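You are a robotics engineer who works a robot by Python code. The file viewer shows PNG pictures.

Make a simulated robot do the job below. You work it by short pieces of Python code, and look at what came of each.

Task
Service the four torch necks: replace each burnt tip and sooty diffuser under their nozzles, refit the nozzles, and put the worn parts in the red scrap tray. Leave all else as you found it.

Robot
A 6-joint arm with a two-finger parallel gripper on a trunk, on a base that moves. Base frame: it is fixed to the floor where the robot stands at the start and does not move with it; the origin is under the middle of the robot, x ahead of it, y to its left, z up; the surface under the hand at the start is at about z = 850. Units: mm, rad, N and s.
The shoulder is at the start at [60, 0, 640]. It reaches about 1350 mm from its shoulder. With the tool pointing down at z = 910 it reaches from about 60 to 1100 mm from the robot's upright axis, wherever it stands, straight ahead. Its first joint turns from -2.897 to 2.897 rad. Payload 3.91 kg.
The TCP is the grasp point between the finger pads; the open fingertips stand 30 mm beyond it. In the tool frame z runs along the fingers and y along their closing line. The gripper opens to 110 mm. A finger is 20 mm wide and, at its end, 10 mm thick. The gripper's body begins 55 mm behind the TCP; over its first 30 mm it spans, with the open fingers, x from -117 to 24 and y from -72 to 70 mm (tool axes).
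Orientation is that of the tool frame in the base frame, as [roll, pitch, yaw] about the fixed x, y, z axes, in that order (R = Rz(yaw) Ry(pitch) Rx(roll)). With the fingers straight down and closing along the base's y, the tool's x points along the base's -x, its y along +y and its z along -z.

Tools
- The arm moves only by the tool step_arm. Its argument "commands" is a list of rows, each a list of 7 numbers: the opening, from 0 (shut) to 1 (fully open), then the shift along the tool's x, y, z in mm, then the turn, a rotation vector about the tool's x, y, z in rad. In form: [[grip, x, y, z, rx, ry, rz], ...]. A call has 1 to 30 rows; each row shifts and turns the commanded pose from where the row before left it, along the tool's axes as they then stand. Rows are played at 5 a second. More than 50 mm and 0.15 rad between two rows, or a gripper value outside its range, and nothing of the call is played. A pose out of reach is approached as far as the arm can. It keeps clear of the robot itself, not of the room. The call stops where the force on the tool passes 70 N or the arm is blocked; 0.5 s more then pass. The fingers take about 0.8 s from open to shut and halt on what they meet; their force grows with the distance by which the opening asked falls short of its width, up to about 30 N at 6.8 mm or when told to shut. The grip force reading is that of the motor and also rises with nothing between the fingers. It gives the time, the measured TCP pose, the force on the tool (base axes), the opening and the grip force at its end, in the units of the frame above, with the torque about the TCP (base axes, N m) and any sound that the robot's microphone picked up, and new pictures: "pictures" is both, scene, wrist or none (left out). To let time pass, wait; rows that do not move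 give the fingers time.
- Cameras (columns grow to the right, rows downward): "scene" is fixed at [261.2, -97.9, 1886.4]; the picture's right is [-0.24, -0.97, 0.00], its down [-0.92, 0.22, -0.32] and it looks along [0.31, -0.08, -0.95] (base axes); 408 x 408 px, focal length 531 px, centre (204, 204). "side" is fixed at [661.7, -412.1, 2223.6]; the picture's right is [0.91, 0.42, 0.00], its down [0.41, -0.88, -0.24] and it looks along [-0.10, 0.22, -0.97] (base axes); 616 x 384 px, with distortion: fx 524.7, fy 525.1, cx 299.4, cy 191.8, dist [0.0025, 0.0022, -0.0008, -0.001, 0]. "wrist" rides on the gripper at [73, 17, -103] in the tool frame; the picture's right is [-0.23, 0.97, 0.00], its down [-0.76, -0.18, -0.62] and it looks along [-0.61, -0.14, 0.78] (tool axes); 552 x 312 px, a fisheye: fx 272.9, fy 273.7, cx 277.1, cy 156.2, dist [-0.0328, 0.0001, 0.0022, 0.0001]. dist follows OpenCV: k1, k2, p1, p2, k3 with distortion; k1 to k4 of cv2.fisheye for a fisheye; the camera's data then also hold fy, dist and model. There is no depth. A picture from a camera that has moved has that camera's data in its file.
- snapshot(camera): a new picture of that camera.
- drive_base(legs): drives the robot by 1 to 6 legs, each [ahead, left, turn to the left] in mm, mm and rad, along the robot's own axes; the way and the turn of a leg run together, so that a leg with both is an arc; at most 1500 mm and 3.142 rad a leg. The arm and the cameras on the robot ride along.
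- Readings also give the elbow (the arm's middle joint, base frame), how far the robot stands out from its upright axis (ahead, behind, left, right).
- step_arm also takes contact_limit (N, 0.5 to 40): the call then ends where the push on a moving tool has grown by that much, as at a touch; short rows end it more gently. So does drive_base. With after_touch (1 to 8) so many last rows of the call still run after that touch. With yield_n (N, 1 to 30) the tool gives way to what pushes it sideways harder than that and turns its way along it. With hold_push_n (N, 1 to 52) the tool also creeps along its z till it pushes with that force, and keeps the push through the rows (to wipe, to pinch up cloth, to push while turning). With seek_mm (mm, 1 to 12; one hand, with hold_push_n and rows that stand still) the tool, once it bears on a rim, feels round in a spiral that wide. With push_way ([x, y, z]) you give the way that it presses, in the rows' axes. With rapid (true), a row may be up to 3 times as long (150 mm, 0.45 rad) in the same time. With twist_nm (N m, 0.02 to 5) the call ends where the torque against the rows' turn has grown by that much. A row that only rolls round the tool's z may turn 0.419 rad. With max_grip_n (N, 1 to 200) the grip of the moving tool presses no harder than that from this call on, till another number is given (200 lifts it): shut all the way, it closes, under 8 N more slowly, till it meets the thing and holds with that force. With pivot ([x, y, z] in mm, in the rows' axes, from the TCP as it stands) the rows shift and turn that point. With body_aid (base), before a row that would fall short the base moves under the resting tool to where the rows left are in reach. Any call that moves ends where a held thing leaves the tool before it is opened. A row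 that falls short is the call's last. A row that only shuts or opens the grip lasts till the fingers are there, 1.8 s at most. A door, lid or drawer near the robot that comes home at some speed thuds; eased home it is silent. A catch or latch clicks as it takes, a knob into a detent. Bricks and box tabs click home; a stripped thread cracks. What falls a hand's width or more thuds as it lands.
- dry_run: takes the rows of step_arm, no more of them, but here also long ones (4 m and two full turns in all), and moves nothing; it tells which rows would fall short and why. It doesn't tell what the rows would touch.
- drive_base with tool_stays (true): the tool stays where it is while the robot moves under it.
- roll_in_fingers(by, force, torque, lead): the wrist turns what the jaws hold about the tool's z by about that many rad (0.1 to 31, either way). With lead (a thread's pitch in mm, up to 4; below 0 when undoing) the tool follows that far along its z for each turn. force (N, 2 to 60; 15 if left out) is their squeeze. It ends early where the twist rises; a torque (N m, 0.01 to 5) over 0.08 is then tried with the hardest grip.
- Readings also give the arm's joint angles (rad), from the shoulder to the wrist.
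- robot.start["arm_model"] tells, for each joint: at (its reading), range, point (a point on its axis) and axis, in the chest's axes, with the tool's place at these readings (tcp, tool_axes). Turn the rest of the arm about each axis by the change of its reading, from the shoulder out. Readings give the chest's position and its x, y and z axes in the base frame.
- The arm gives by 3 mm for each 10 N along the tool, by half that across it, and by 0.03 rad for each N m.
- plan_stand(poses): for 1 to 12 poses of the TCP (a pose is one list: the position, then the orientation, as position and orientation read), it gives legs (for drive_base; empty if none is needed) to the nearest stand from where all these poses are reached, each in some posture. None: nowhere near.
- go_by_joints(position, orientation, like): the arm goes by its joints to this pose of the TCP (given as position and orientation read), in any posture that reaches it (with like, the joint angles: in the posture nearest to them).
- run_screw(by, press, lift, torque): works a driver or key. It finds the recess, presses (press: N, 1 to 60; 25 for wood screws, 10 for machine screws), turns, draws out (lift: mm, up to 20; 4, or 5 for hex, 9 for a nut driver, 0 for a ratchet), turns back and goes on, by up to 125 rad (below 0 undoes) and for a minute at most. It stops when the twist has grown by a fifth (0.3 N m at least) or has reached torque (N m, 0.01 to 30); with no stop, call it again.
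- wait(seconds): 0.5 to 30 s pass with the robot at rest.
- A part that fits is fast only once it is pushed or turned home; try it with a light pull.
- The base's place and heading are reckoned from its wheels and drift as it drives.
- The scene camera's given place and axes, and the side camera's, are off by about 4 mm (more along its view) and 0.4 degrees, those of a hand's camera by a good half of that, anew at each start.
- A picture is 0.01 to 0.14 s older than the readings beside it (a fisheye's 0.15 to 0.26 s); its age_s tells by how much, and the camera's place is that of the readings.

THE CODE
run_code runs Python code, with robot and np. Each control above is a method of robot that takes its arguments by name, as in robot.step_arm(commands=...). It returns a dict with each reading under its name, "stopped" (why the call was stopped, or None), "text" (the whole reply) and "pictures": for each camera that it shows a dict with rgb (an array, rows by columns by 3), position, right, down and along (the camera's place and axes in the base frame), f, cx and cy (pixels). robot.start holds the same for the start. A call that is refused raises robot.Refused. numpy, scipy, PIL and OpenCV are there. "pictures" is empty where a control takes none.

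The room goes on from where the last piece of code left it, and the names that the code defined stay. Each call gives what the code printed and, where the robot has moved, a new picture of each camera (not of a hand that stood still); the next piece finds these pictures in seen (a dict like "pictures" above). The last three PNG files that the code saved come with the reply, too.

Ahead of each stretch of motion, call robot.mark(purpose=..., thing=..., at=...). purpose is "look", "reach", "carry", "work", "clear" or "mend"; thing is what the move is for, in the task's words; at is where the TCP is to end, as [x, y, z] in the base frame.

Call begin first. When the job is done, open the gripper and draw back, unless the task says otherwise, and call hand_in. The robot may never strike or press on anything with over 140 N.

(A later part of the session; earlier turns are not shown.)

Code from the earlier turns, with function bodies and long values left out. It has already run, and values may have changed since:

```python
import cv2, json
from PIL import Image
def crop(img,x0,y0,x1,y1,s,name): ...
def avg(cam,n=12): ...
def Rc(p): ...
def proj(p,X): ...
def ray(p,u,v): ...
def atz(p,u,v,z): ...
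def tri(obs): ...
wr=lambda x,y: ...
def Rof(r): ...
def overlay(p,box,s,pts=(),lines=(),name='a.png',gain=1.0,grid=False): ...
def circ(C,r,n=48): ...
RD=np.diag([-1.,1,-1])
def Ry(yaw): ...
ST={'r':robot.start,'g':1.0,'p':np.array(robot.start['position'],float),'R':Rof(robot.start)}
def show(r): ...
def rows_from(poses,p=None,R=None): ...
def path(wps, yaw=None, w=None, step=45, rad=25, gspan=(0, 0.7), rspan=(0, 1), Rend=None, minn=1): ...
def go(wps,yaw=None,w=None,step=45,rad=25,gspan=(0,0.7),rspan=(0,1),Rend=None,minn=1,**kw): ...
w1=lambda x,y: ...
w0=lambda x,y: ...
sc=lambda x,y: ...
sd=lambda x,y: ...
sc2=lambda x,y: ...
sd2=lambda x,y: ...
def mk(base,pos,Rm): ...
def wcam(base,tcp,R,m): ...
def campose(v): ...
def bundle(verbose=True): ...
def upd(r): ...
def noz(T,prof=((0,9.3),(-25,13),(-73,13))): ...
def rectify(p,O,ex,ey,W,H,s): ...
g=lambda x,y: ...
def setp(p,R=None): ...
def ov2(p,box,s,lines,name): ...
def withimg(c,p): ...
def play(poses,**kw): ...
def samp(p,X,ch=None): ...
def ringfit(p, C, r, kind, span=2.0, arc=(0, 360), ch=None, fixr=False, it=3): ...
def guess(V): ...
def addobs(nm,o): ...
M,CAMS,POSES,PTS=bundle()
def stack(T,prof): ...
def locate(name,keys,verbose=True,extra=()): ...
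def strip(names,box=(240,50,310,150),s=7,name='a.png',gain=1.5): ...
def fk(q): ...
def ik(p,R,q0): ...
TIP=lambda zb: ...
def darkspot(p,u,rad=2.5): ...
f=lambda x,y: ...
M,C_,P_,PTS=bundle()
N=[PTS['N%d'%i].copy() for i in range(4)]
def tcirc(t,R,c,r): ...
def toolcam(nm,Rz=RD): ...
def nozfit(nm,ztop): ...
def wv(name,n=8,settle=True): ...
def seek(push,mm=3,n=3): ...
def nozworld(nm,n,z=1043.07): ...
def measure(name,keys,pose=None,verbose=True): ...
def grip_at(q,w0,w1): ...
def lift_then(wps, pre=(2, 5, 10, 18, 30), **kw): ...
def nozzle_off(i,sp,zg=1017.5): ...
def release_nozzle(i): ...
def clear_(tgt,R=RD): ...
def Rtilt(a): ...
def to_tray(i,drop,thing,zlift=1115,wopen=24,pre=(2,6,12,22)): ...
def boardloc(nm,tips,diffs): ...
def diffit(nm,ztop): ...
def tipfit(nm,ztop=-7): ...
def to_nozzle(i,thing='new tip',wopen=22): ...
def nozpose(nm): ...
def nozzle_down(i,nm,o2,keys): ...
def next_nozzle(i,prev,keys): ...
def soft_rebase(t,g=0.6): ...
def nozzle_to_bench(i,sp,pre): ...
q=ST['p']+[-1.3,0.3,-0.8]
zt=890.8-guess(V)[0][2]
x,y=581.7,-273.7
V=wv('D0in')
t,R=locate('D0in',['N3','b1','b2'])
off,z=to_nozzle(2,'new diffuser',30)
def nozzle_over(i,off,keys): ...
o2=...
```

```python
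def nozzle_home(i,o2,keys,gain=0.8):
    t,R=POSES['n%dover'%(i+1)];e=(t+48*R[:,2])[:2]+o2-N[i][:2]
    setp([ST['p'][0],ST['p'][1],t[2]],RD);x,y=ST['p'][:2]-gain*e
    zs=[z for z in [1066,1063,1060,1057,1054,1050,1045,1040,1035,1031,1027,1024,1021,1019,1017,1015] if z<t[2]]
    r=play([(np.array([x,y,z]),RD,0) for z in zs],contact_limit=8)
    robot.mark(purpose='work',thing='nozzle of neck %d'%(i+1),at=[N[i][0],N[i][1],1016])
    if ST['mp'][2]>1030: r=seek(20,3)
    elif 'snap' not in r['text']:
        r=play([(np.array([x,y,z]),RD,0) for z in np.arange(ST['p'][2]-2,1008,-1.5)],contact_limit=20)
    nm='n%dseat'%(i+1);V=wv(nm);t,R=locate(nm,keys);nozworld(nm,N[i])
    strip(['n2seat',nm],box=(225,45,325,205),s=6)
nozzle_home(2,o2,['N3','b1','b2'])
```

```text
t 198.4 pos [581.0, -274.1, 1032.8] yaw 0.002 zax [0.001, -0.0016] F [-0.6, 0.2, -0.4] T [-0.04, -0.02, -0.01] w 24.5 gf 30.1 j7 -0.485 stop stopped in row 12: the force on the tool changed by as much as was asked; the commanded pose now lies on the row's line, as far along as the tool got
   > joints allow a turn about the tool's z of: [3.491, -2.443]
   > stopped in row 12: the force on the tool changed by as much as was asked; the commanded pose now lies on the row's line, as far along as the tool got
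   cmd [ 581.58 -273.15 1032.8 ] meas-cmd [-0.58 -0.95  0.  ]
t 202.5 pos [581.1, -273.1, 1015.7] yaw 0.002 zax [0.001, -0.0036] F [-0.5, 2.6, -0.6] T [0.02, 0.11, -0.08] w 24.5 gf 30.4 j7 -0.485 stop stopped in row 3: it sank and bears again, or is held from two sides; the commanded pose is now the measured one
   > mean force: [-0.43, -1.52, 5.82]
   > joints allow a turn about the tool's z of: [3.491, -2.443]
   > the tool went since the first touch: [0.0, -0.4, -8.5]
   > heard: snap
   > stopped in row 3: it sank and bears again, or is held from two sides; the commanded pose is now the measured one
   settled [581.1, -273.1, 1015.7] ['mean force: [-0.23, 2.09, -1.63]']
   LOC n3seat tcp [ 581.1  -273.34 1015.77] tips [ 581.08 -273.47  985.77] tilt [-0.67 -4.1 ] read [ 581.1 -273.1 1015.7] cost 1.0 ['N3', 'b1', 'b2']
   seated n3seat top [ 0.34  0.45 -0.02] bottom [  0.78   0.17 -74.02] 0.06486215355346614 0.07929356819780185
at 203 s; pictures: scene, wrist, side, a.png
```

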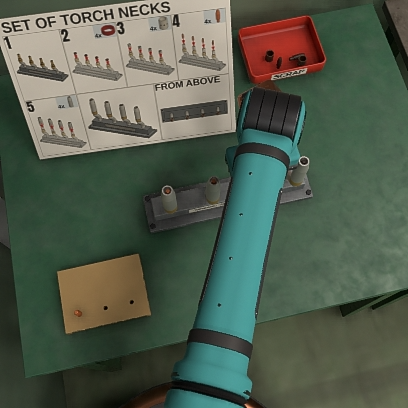

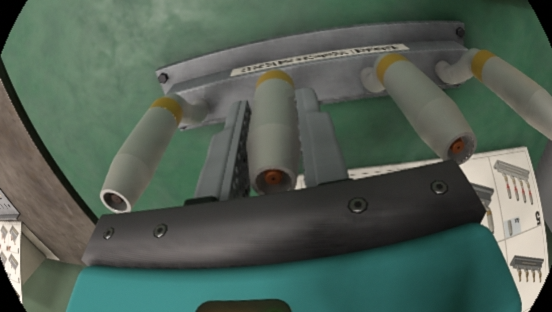

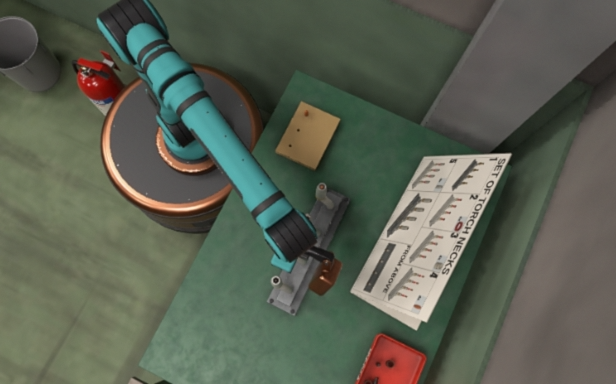

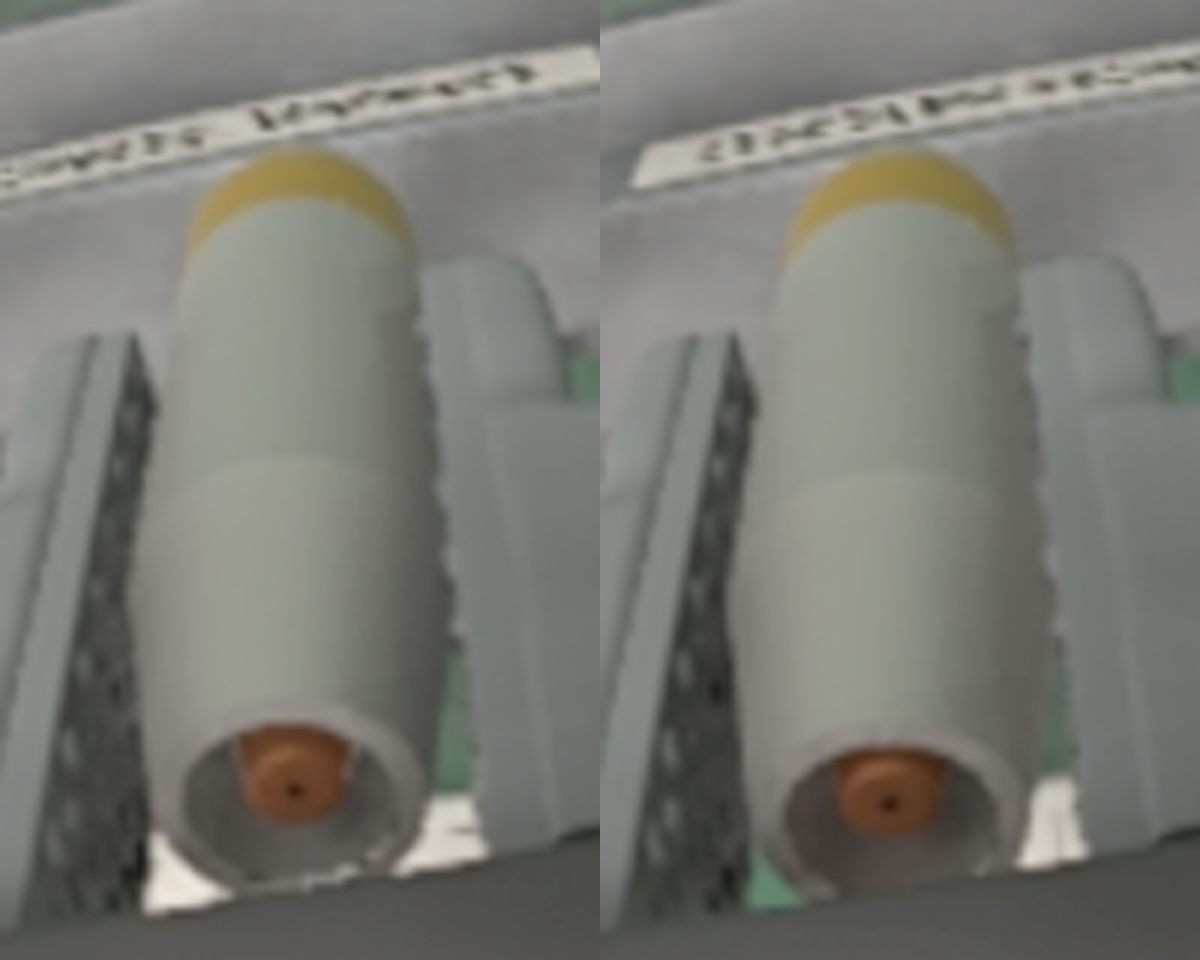

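```python
PTS['b3']=PTS['b2']+PTS['b0']-PTS['b1']
t=next_nozzle(3,'n3seat',['N1','N2','b1','b2','b3'])
measure('n4grasp',['N1','N2','b1','b2','b3'],POSES['n4grasp'])
overlay(CAMS['n4grasp'],(190,0,552,210),4,lines=[circ(PTS[k],7 if k[0]=='N' else 6) for k in ['N1','N2','N3','b1','b2','b3']],name='a.png',gain=1.3)
```

```text
t 203.7 pos [581.4, -273.0, 1015.4] yaw 0.003 zax [-0.001, -0.0006] F [0.3, -0.2, -0.1] T [-0.01, 0.01, 0.03] w 41.5 gf 0.1 j7 -0.485 stop None
   > mean force: [0.04, 0.72, -0.87]
   > joints allow a turn about the tool's z of: [3.491, -2.443]
   cmd [ 581.1  -273.22 1015.74] meas-cmd [ 0.3   0.22 -0.34]
t 205.5 pos [580.8, -357.0, 1018.8] yaw 0.003 zax [-0.001, -0.0006] F [0.1, -0.5, -0.5] T [0.0, 0.03, 0.02] w 41.5 gf 0.0 j7 -0.602 stop None
   > joints allow a turn about the tool's z of: [3.491, -2.269]
   cmd [ 579.44 -353.57 1017.5 ] meas-cmd [ 1.36 -3.43  1.3 ]
   settled [580.8, -356.8, 1018.9] ['mean force: [-0.26, 0.11, -0.09]']
   LOC n4grasp tcp [ 580.34 -355.18 1018.9 ] tips [ 580.31 -355.2   988.9 ] tilt [-1.19 -0.54] read [ 580.8 -356.8 1018.9] cost 1.3 ['N2', 'b1', 'b2', 'b3']
   seated n4grasp top [-0.37  0.03 -0.  ] bottom [  0.41  -0.07 -74.  ] 0.06719429669432228 0.1367520492757506
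n4grasp N2 [ 0.02 -0.01] r 7.00 e 0.10 True
n4grasp b1 [-0.2   0.06] r 5.95 e 0.33 True
n4grasp b2 [ 0.15 -0.05] r 5.73 e 0.17 True
n4grasp b3 [ 0.07 -0.02] r 5.66 e 0.33 True
at 206 s; pictures: scene, wrist, side, a.png
```

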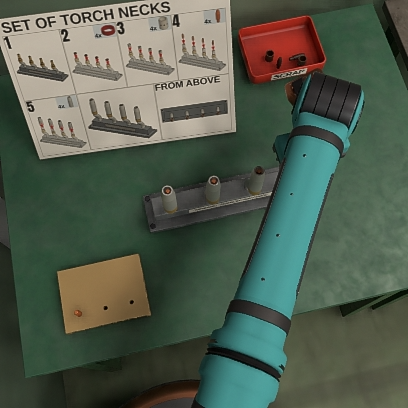

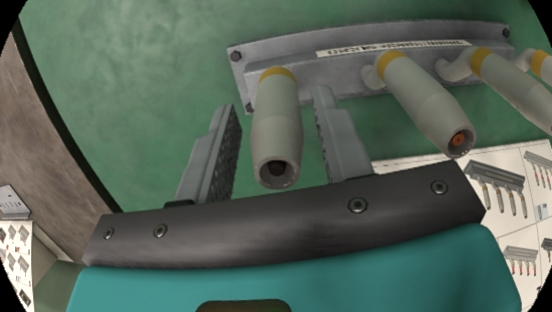

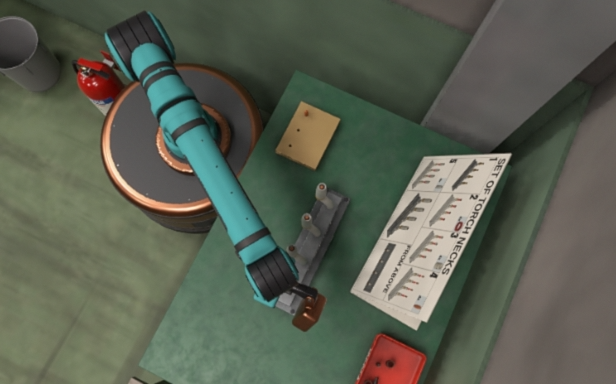

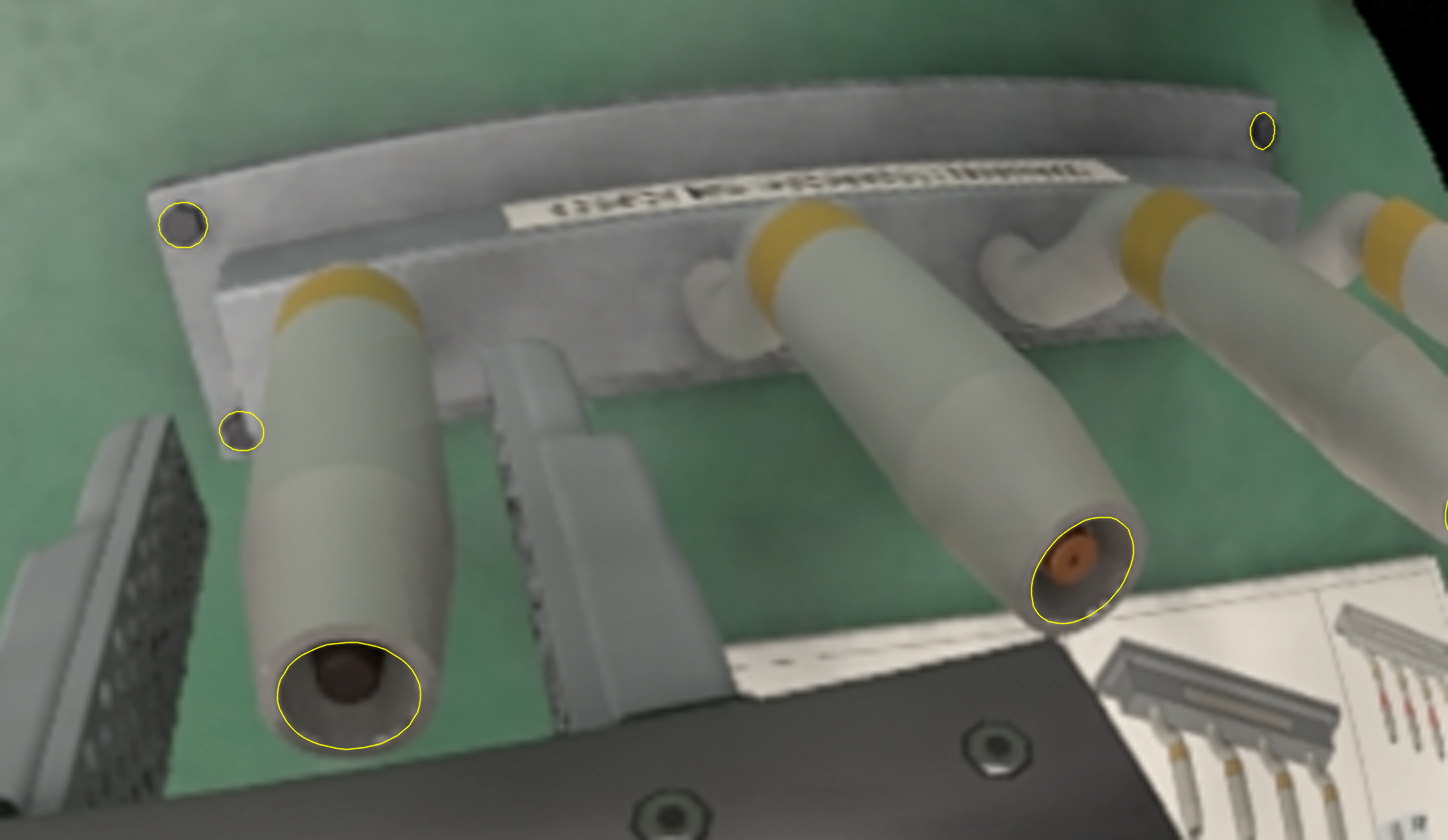

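```python
N[3][0]-=0.4
soft_rebase(t,0.8)
r=nozzle_off(3,[411,-345])
V=wv('n4set');nozfit('n4set',26)
S1=avg('scene',6);D1=avg('side',6)
Image.fromarray(np.hstack([cv2.resize(S1['rgb'][145:195,277:327],None,fx=12,fy=12,interpolation=cv2.INTER_CUBIC),cv2.resize(D1['rgb'][260:310,252:302],None,fx=12,fy=12,interpolation=cv2.INTER_CUBIC)])).save('b.png')
```

```text
t 206.9 pos [578.8, -354.0, 1016.9] yaw 0.003 zax [0.006, -0.0046] F [0.8, -0.4, 1.7] T [0.02, -0.03, -0.06] w 24.6 gf 29.6 j7 -0.602 stop None
   > mean force: [1.11, -0.47, 0.65]
   > joints allow a turn about the tool's z of: [3.491, -2.269]
   cmd [ 579.24 -353.57 1017.5 ] meas-cmd [-0.44 -0.43 -0.6 ]
t 210.8 pos [411.4, -347.3, 901.3] yaw 0.003 zax [0.006, -0.0046] F [0.3, 0.2, -1.8] T [0.02, -0.02, -0.02] w 24.6 gf 29.7 j7 -0.782 stop None
   > joints allow a turn about the tool's z of: [3.665, -2.094]
   > heard: pop
   cmd [ 411. -345.  904.] meas-cmd [ 0.4 -2.3 -2.7]
t 212.2 pos [412.1, -345.5, 897.0] yaw 0.003 zax [0.006, -0.0026] F [0.0, 0.9, -1.6] T [0.03, 0.02, 0.01] w 24.6 gf 29.4 j7 -0.784 stop stopped in row 5: the force on the tool changed by as much as was asked; the commanded pose now lies on the row's line, as far along as the tool got
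   > joints allow a turn about the tool's z of: [3.665, -2.094]
   > stopped in row 5: the force on the tool changed by as much as was asked; the commanded pose now lies on the row's line, as far along as the tool got
   cmd [ 411. -345.  897.] meas-cmd [ 1.1 -0.5  0. ]
   settled [412.0, -345.6, 897.1] ['mean force: [-0.34, -0.17, -0.65]']
   NOZ n4set top [-0.95  0.1  26.  ] e 0.08 bottom [  0.06  -0.16 -48.  ] e 0.14
at 213 s; pictures: scene, wrist, side, b.png
```

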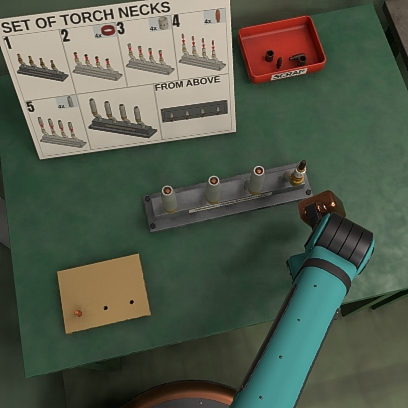

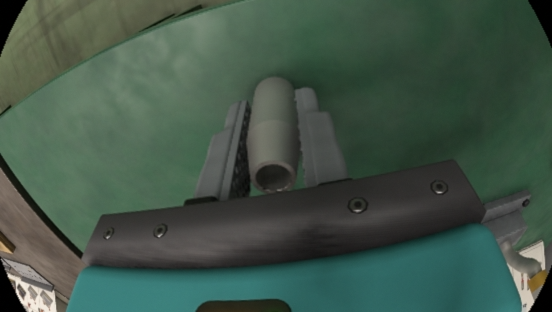

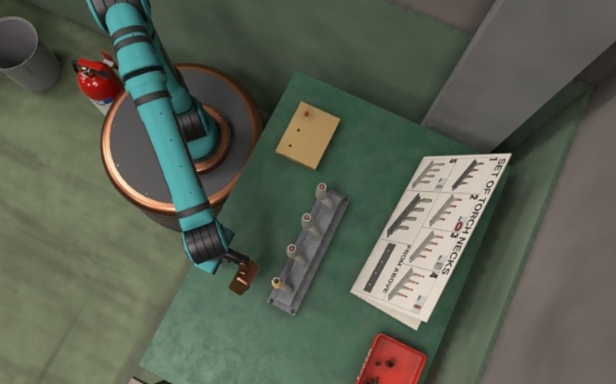

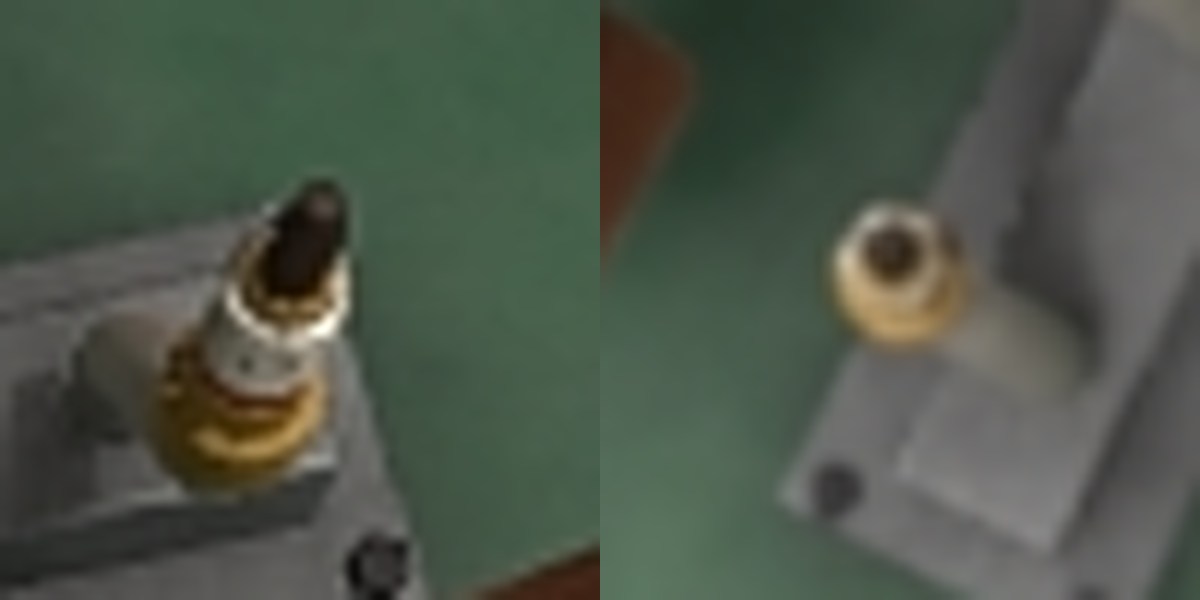

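```python
release_nozzle(3)
p=ST['p'].copy();x,y=N[3][:2]
robot.mark(purpose='reach',thing='burnt tip of neck 4',at=[x,y,1048])
r=go([[p[0],p[1],1085],[x,y,1102],[x,y,1050]],rad=[70,22],w=22,gspan=(0.3,0.8))
V=wv('t4grasp');K4=['N2','b1','b2','b3'];t,R=locate('t4grasp',K4)
overlay(CAMS['t4grasp'],(225,45,325,150),9,lines=stack(N[3],[(1041,3),(1014,5),(1008,9.5)]),pts=[t+R@[0,0,z] for z in(30,20,10,0)],name='a.png',gain=1.3)
for tg in [(882,-450,905),(905,-440,905),(878,-400,903)]: print(tg,clear_(tg)[0])
print([atz(CAMS['scene'],220+u/6,v/6,z) for u,v,z in [(418,355,856),(508,328,856),(497,352,873),(301,318,873),(350,408,852)]])
```

```text
t 213.8 pos [412.2, -345.8, 896.7] yaw 0.003 zax [0.004, -0.0026] F [0.8, 0.6, 0.8] T [-0.03, -0.01, -0.03] w 37.4 gf 0.1 j7 -0.784 stop None
   > mean force: [0.26, -0.11, -0.16]
   > joints allow a turn about the tool's z of: [3.665, -2.094]
   cmd [ 411. -345.  897.] meas-cmd [ 1.2 -0.8 -0.3]
   settled [412.2, -345.8, 896.7] ['mean force: [-0.14, 0.06, -0.36]']
   NOZ n4rel top [ 0.08  0.03 25.25] e 0.01 bottom [  0.24  -0.2  -48.75] e 0.13
{'cmd': array([ 411., -345.,  897.]), 'meas': array([ 411.34, -345.91,  897.15]), 'off': array([ -0.54,   0.02, -11.75])}
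t 216.9 pos [577.0, -354.5, 1049.2] yaw 0.004 zax [0.0, -0.0056] F [-0.4, -0.1, 0.2] T [-0.01, 0.0, -0.01] w 21.9 gf 0.1 j7 -0.604 stop None
   > joints allow a turn about the tool's z of: [3.491, -2.269]
   cmd [ 579.04 -353.57 1050.  ] meas-cmd [-2.04 -0.93 -0.8 ]
   settled [577.1, -354.5, 1049.3] ['mean force: [0.06, 0.04, -0.39]']
   LOC t4grasp tcp [ 576.57 -354.07 1049.68] tips [ 576.57 -354.2  1019.68] tilt [ 0.29 -4.2 ] read [ 577.1 -354.5 1049.3] cost 0.6 ['b1', 'b2', 'b3']
(882, -450, 905) [176. 119.  86. 104.]
(905, -440, 905) [161. 104.  77. 106.]
(878, -400, 903) [164. 114.  98. 130.]
[array([ 897.07, -454.72,  856.  ]), array([ 900.12, -491.1 ,  856.  ]), array([ 880.57, -477.51,  873.  ]), array([ 912.59, -411.5 ,  873.  ]), array([ 883.56, -424.55,  852.  ])]
at 217 s; pictures: scene, wrist, side, a.png
```

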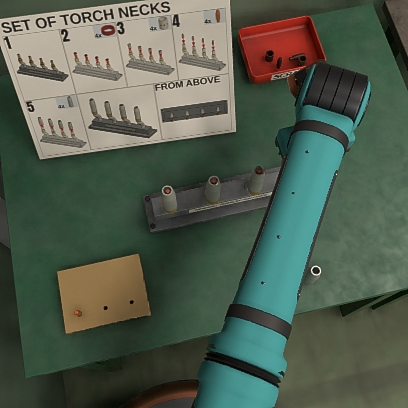

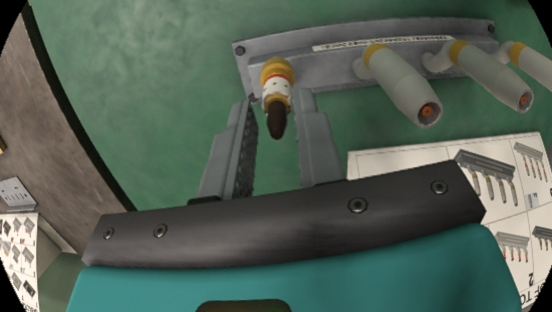

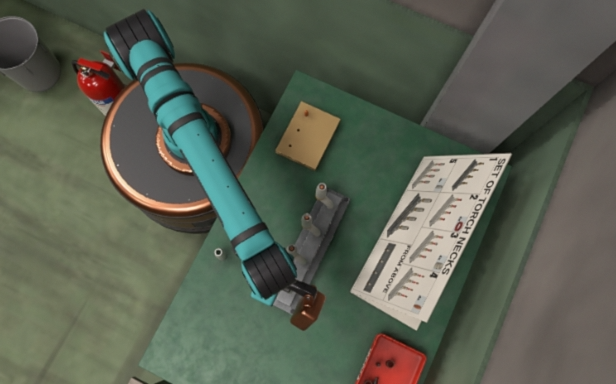

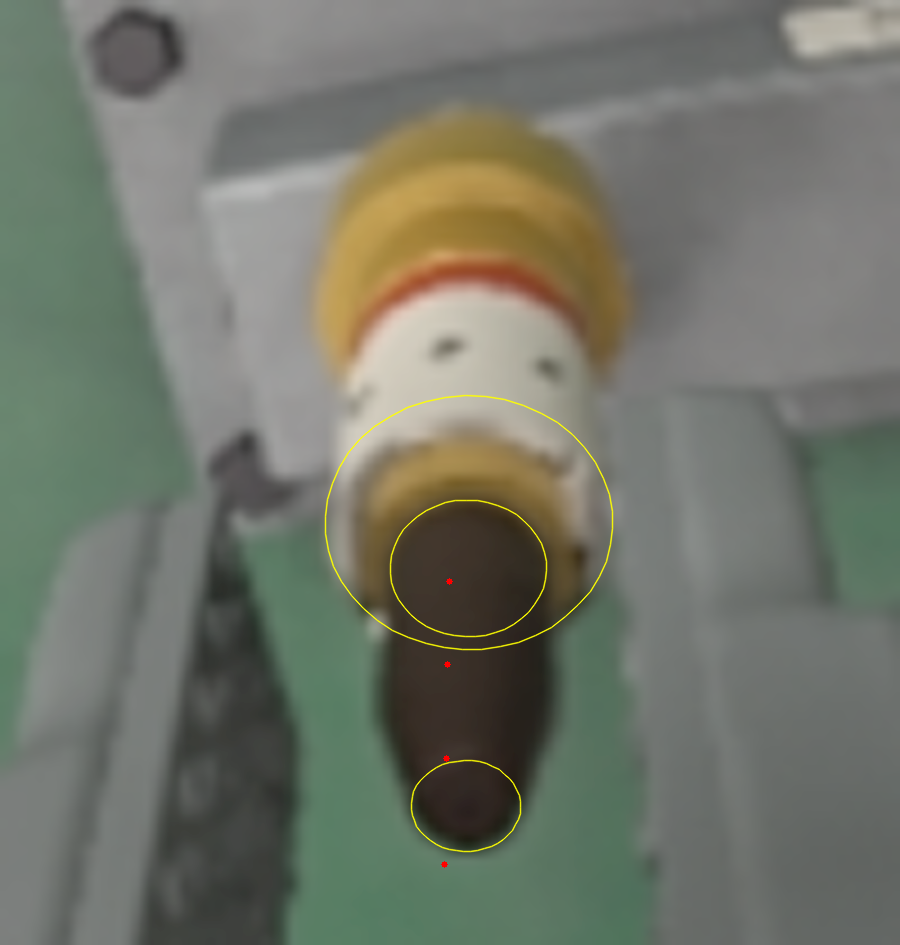

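```python
print(clear_((911,-443,906))[0])
soft_rebase(t,0.85)
r=grip_at([x+0.3,y,1048.7],20,16)
V=wv('t4held',6);locate('t4held',K4)
drop=[911,-443,906]
r=to_tray(3,drop,'burnt tip of neck 4',wopen=20)
if not r['stopped'] and r['gripper_width']>15:
    T=PTS['T0']
    robot.mark(purpose='reach',thing='new tip',at=[T[0],T[1],903])
    r=go([[drop[0],drop[1],1040],[760,-395,1105],[560,-110,1105],[T[0],T[1],1060],[T[0],T[1],905]],rad=[60,70,60,60],w=22)
    V=wv('T0grasp')
    t,R=boardloc('T0grasp',['T0'],[])
    overlay(CAMS['T0grasp'],(225,65,325,160),8,lines=stack(T,TIP(T[2]-26.5)),pts=[t+R@[0,0,z] for z in(30,20,10,0)],name='a.png',gain=1.3)
    S1=avg('scene',4);crop(S1['rgb'],220,0,350,100,6,'b.png')
```

```text
[158. 100.  73. 104.]
t 218.5 pos [582.1, -353.8, 1048.7] yaw 0.004 zax [-0.002, -0.0036] F [1.0, -0.8, -0.5] T [0.0, -0.03, 0.0] w 9.3 gf 29.9 j7 -0.6 stop None
   > mean force: [-0.02, 0.16, 0.04]
   > joints allow a turn about the tool's z of: [3.491, -2.269]
   cmd [ 579.34 -353.57 1048.7 ] meas-cmd [ 2.76 -0.23  0.  ]
   settled [582.1, -353.8, 1048.7] ['mean force: [0.58, -0.41, -0.18]']
   LOC t4held tcp [ 580.15 -353.26 1048.91] tips [ 580.1  -353.34 1018.91] tilt [-1.53 -2.56] read [ 582.1 -353.8 1048.7] cost 1.8 ['b1', 'b2', 'b3']
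t 223.1 pos [912.0, -443.0, 907.7] yaw 0.002 zax [0.001, -0.0006] F [0.7, -0.7, -1.2] T [-0.02, -0.02, -0.02] w 9.3 gf 29.8 j7 -0.482 stop None
   > joints allow a turn about the tool's z of: [3.491, -2.443]
   cmd [ 911. -443.  906.] meas-cmd [1.  0.  1.7]
t 223.7 pos [913.7, -443.1, 908.9] yaw 0.002 zax [-0.001, -0.0006] F [0.7, 0.2, 0.4] T [0.03, 0.0, 0.0] w 20.3 gf 0.1 j7 -0.482 stop None
   > mean force: [-0.13, 0.14, -0.02]
   > joints allow a turn about the tool's z of: [3.491, -2.443]
   cmd [ 911. -443.  906.] meas-cmd [ 2.7 -0.1  2.9]
t 229.8 pos [448.7, 100.1, 906.0] yaw 0.003 zax [0.002, -0.0006] F [-0.6, 0.6, -0.5] T [0.02, 0.03, 0.0] w 21.2 gf 0.1 j7 0.25 stop None
   > joints allow a turn about the tool's z of: [2.618, -3.142]
   cmd [448.48  98.58 905.  ] meas-cmd [0.22 1.52 1.  ]
   settled [448.7, 100.2, 906.0] ['mean force: [0.13, 0.21, 0.27]']
T0 [270.54 129.17] [268.65 132.05]
   LOC T0grasp tcp [447.84 101.71 905.59] tips [447.92 101.7  875.59] tilt [ 2.41 -0.51] read [448.7 100.2 906. ] cost 1.7 []
at 230 s; pictures: scene, wrist, side, a.png, b.png
```

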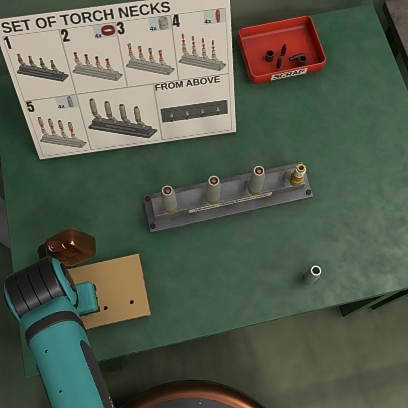

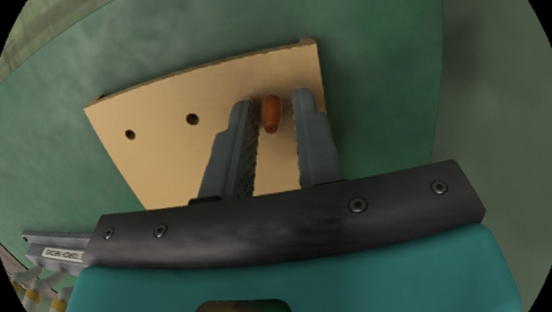

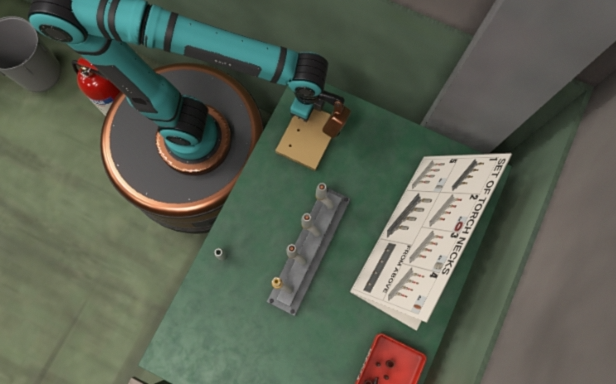

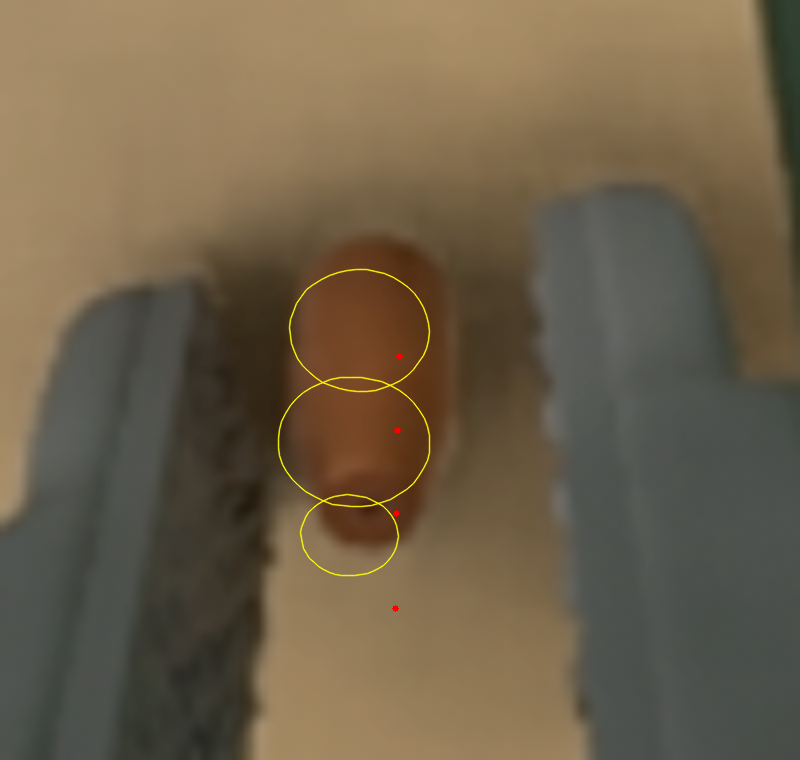

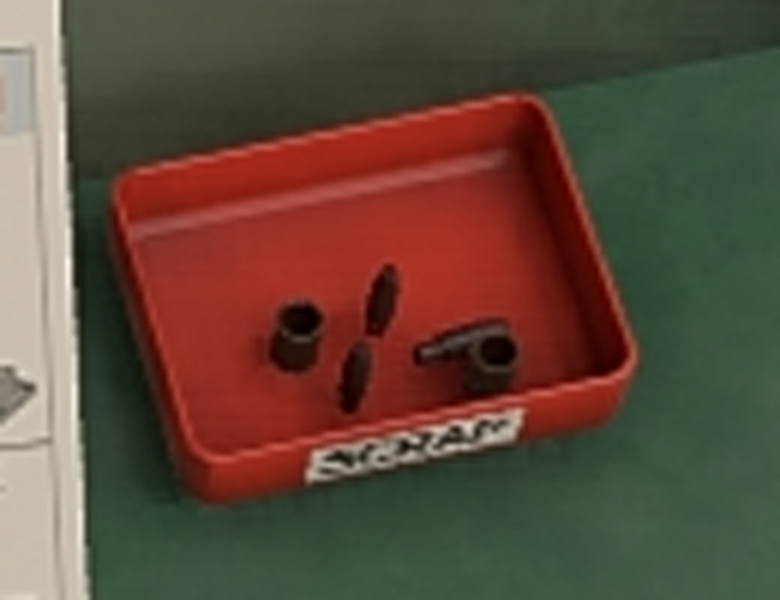

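```python
t,R=locate('T0grasp',[],extra=[(T,np.array([271.0,128.5]),0.3)])
soft_rebase(t,0.85)
q=np.array([T[0],T[1],903.0])
r=grip_at(q,19,16)
V=wv('T0held',6)
x,y=N[3][:2]
robot.mark(purpose='carry',thing='new tip',at=[x,y,1047])
r=lift_then([[q[0],q[1],1095],[540,-200,1112],[x+0.5,y,1115],[x+0.5,y,1066]],pre=(2,6,12,22),rad=[60,60,22])
V=wv('T0over',10);t,R=locate('T0over',K4)
for nm in ['T1over','T0over']: tipfit(nm)
strip(['T1over','T0over'],box=(230,40,320,150),s=8)
overlay(CAMS['T0over'],(235,40,315,145),9,lines=stack(N[3],[(1014,4),(1014,7)]),name='b.png',gain=1.3)
overlay(CAMS['T1over'],(235,40,315,145),9,lines=stack(N[1],[(1014,4),(1014,7)]),name='c.png',gain=1.3)
```

```text
LOC T0grasp tcp [449.02 100.27 906.45] tips [449.1  100.26 876.45] tilt [ 2.47 -0.57] read [448.7 100.2 906. ] cost 0.1 []
t 231.3 pos [449.1, 97.0, 901.6] yaw 0.003 zax [0.001, 0.0006] F [0.2, -0.2, -0.2] T [0.03, 0.04, -0.03] w 9.2 gf 30.2 j7 0.243 stop None
   > mean force: [0.17, 1.21, -0.03]
   > joints allow a turn about the tool's z of: [2.618, -3.142]
   cmd [448.48  98.58 903.  ] meas-cmd [ 0.62 -1.58 -1.4 ]
   settled [449.1, 97.0, 901.6] ['mean force: [0.08, 1.29, -0.04]']
t 237.4 pos [581.3, -353.8, 1065.5] yaw 0.003 zax [0.001, 0.0006] F [0.9, -0.1, 0.4] T [0.0, 0.03, 0.0] w 9.2 gf 30.1 j7 -0.602 stop None
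   > joints allow a turn about the tool's z of: [3.491, -2.269]
   cmd [ 579.54 -353.57 1066.  ] meas-cmd [ 1.76 -0.23 -0.5 ]
   settled [581.5, -353.6, 1065.1] ['mean force: [-0.34, -0.07, -0.57]']
   LOC T0over tcp [ 581.59 -353.01 1066.46] tips [ 581.58 -353.03 1036.46] tilt [-0.28 -0.76] read [ 581.5 -353.6 1065.1] cost 2.0 ['N2', 'b1', 'b2', 'b3']
   TIP T1over [273.95 131.75] [-0.56 -0.16 -7.  ] stem [ -0.76  -0.34 -44.  ] 0.1020844788199842
   TIP T0over [274.05 133.45] [ 0.41 -0.34 -7.  ] stem [  0.09  -0.73 -44.  ] 0.053934279722733805
at 238 s; pictures: scene, wrist, side, a.png, b.png, c.png
```

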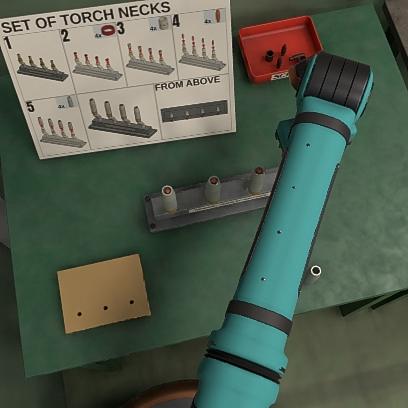

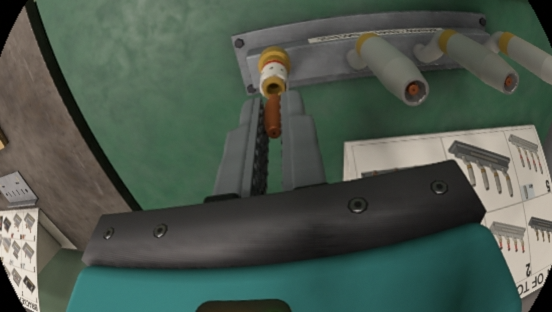

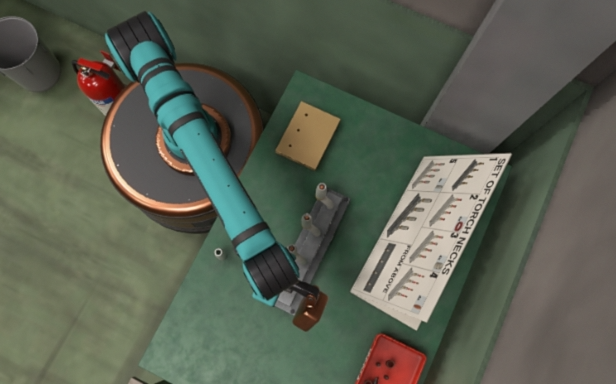

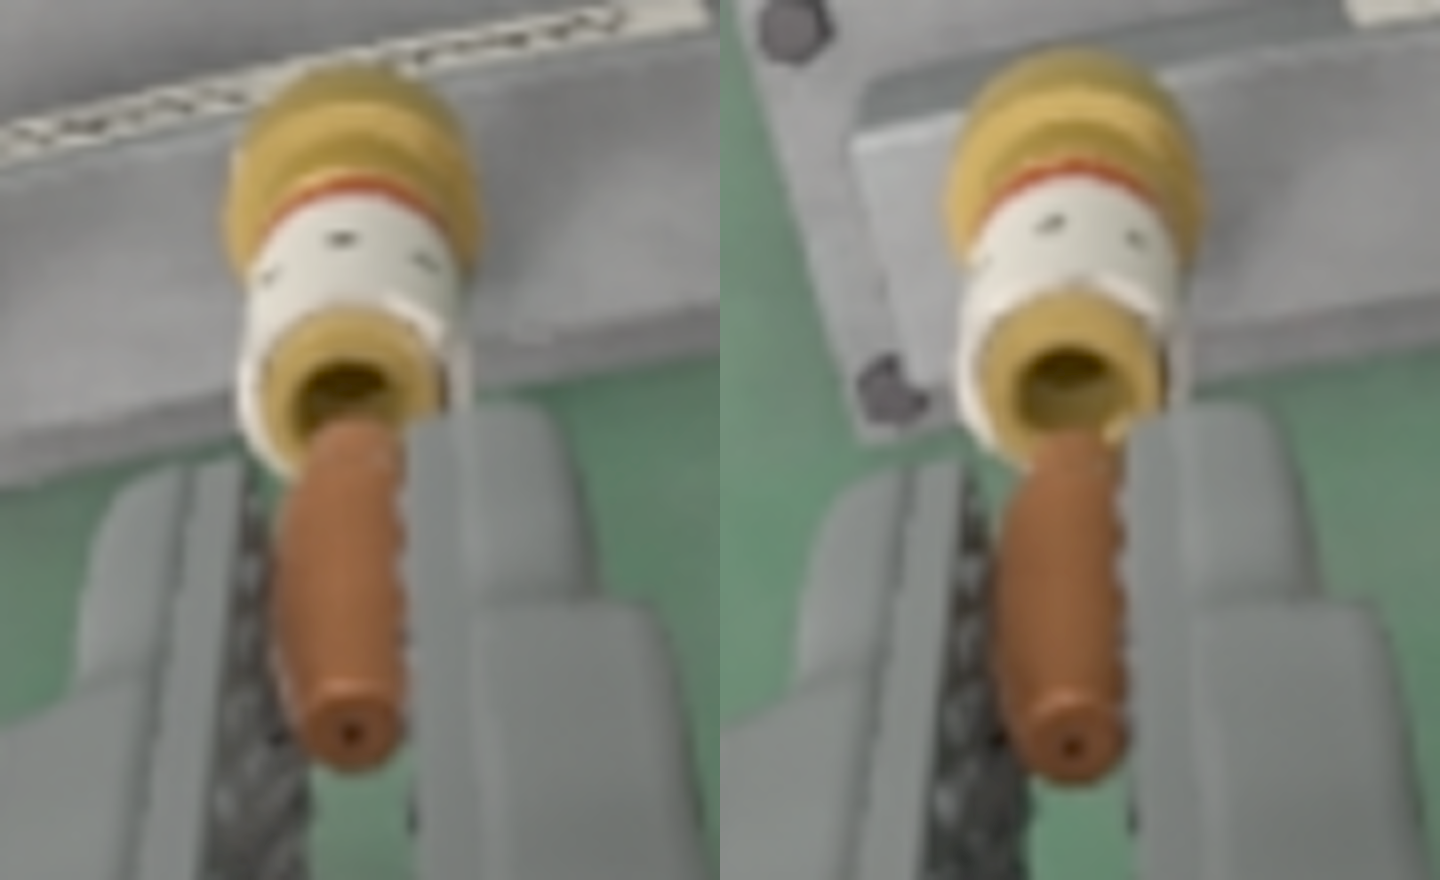

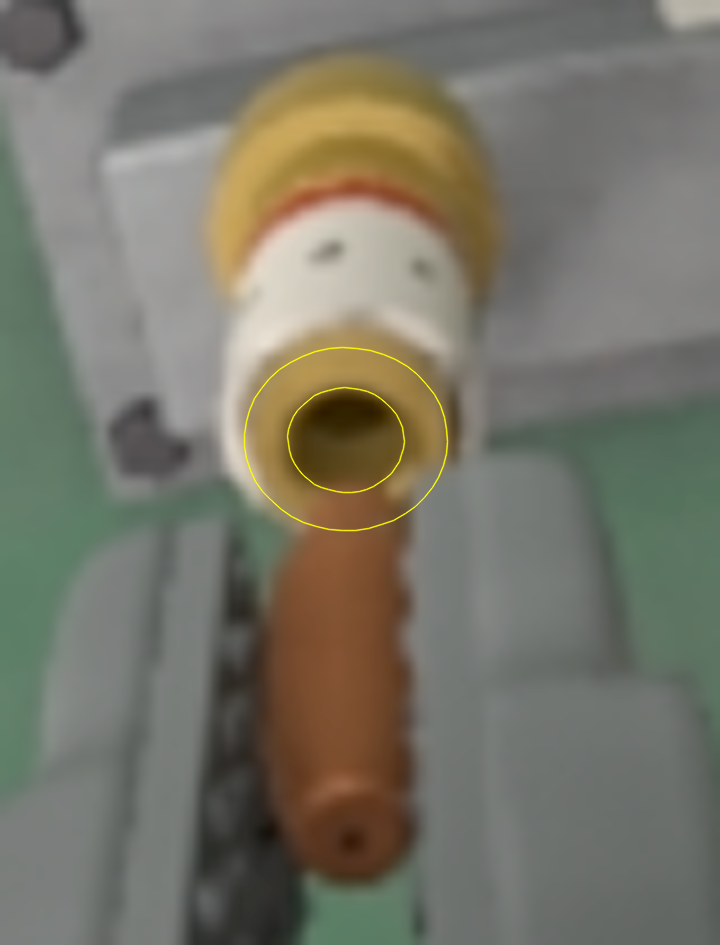

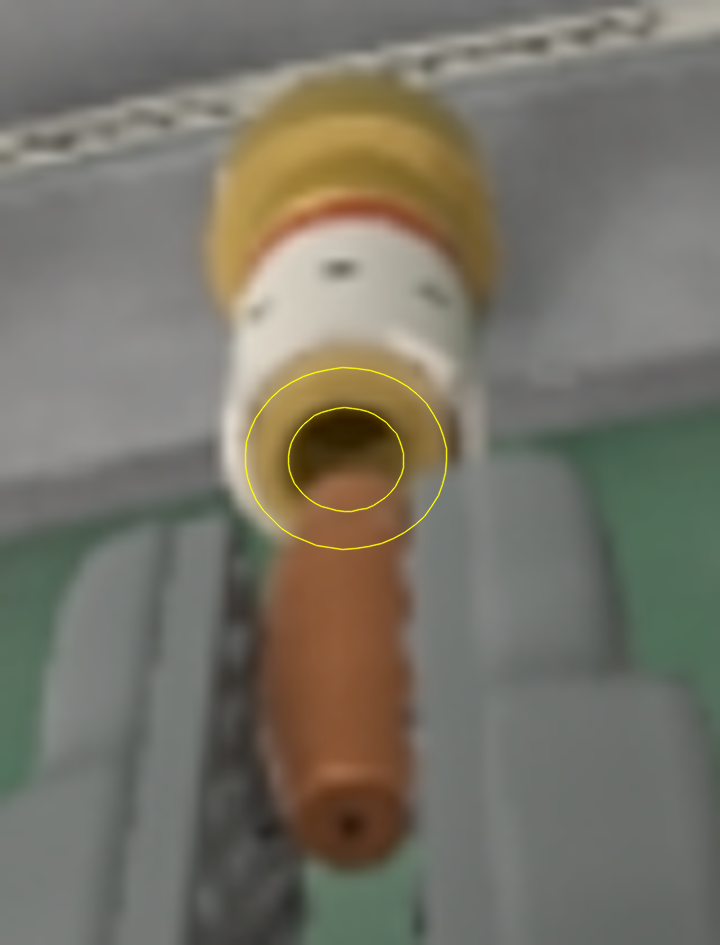

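```python
setp([ST['p'][0],ST['p'][1],t[2]],RD)
x,y=ST['p'][:2]+0.85*(np.array([579.75,-353.65])-t[:2])
r=play([(np.array([x,y,z]),RD,0) for z in [1065,1062,1059,1056,1053,1050,1048,1046.5,1045,1044,1043,1042]],contact_limit=6)
V=wv('T0in');t,R=locate('T0in',K4)
strip(['T1in','T0in'],box=(230,40,320,150),s=8)
```

```text
t 240.7 pos [579.1, -353.5, 1044.8] yaw 0.005 zax [0.006, 0.0026] F [1.3, 1.4, 1.1] T [0.01, -0.02, 0.0] w 9.2 gf 30.1 j7 -0.606 stop stopped in row 12: the force on the tool changed by as much as was asked; the commanded pose now lies on the row's line, as far along as the tool got
   > joints allow a turn about the tool's z of: [3.491, -2.269]
   > stopped in row 12: the force on the tool changed by as much as was asked; the commanded pose now lies on the row's line, as far along as the tool got
   cmd [ 577.97 -354.12 1044.8 ] meas-cmd [1.13 0.62 0.  ]
   settled [579.2, -353.5, 1044.7] ['mean force: [-0.19, 0.08, 0.96]']
   LOC T0in tcp [ 579.67 -353.59 1046.04] tips [ 579.79 -353.53 1016.05] tilt [4.17 2.21] read [ 579.2 -353.5 1044.7] cost 1.5 ['N2', 'b1', 'b2']
at 241 s; pictures: scene, wrist, side, a.png
```

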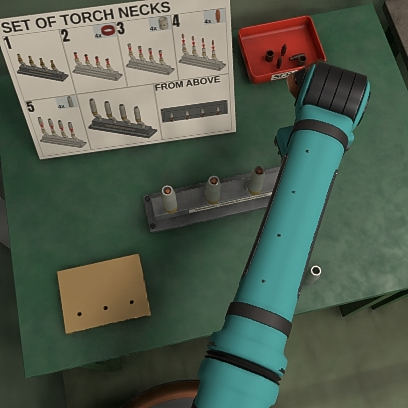

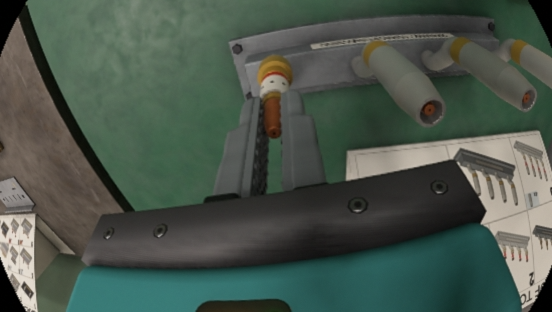

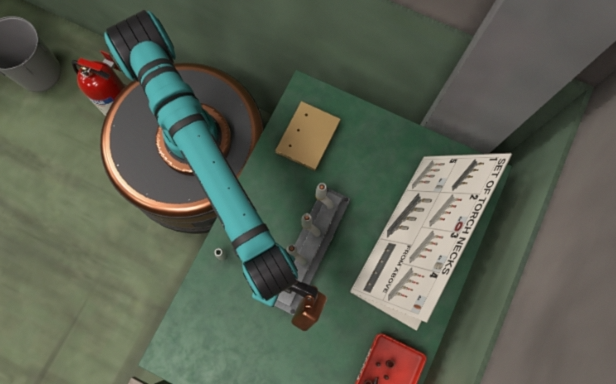

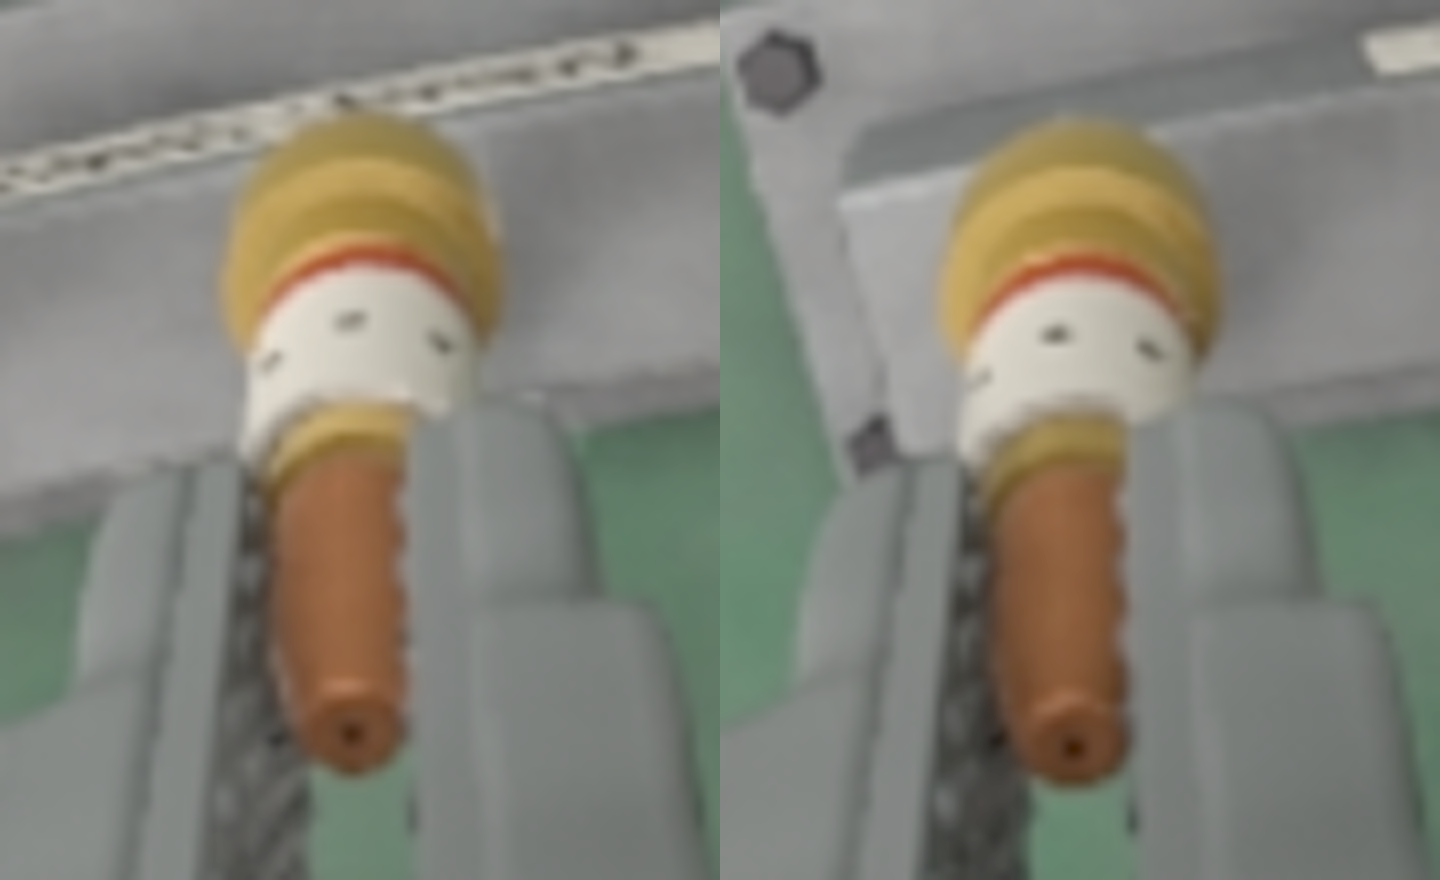

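```python
soft_rebase(t,0.7)
off,z=to_nozzle(3)
if np.linalg.norm(off)<4: o2=nozzle_over(3,off,K4)
```

```text
t 241.9 pos [578.9, -353.8, 1044.5] yaw 0.005 zax [0.004, 0.0046] F [0.0, 0.3, 0.1] T [-0.03, 0.02, -0.02] w 22.3 gf 0.0 j7 -0.606 stop None
   > mean force: [-0.09, -0.09, 0.29]
   > joints allow a turn about the tool's z of: [3.491, -2.269]
   cmd [ 579.16 -353.75 1045.67] meas-cmd [-0.26 -0.05 -1.17]
t 244.7 pos [409.7, -346.8, 896.7] yaw 0.004 zax [0.002, -0.0056] F [-0.8, 0.1, 0.7] T [0.03, -0.02, 0.03] w 40.4 gf 0.1 j7 -0.784 stop None
   > joints allow a turn about the tool's z of: [3.665, -2.094]
   cmd [ 410.8  -345.89  897.  ] meas-cmd [-1.1  -0.91 -0.3 ]
   settled [409.8, -346.8, 896.8] ['mean force: [0.44, 0.34, 0.0]']
   nozzle offset [0.13 0.43] ztop vis 25.9 read 25.4
t 246.1 pos [410.0, -346.8, 896.6] yaw 0.005 zax [0.002, -0.0026] F [0.1, 0.2, 1.1] T [0.09, 0.0, 0.0] w 24.6 gf 29.5 j7 -0.785 stop None
   > mean force: [-0.03, 0.32, 0.55]
   > joints allow a turn about the tool's z of: [3.665, -2.094]
   cmd [ 410.9  -345.39  897.  ] meas-cmd [-0.9  -1.41 -0.4 ]
   settled [410.0, -346.8, 896.6] ['mean force: [0.33, 1.04, 0.65]']
   nozzle offset [-0.16 -0.11] ztop vis 26.5 read 25.7
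t 249.5 pos [578.3, -355.5, 1068.8] yaw 0.005 zax [0.002, -0.0046] F [-0.1, 1.3, -1.4] T [0.01, -0.02, -0.03] w 24.7 gf 29.7 j7 -0.604 stop None
   > joints allow a turn about the tool's z of: [3.491, -2.269]
   cmd [ 579.2  -353.47 1068.  ] meas-cmd [-0.9  -2.03  0.8 ]
   settled [578.5, -355.7, 1068.9] ['mean force: [0.08, 0.15, -1.47]']
   LOC n4over tcp [ 579.8  -354.59 1069.11] tips [ 579.83 -354.7  1039.11] tilt [ 0.93 -3.51] read [ 578.5 -355.7 1068.9] cost 1.5 ['N2', 'b1', 'b2']
foot - neck [ 0.65 -1.29]
at 250 s; pictures: scene, wrist, side, a.png
```

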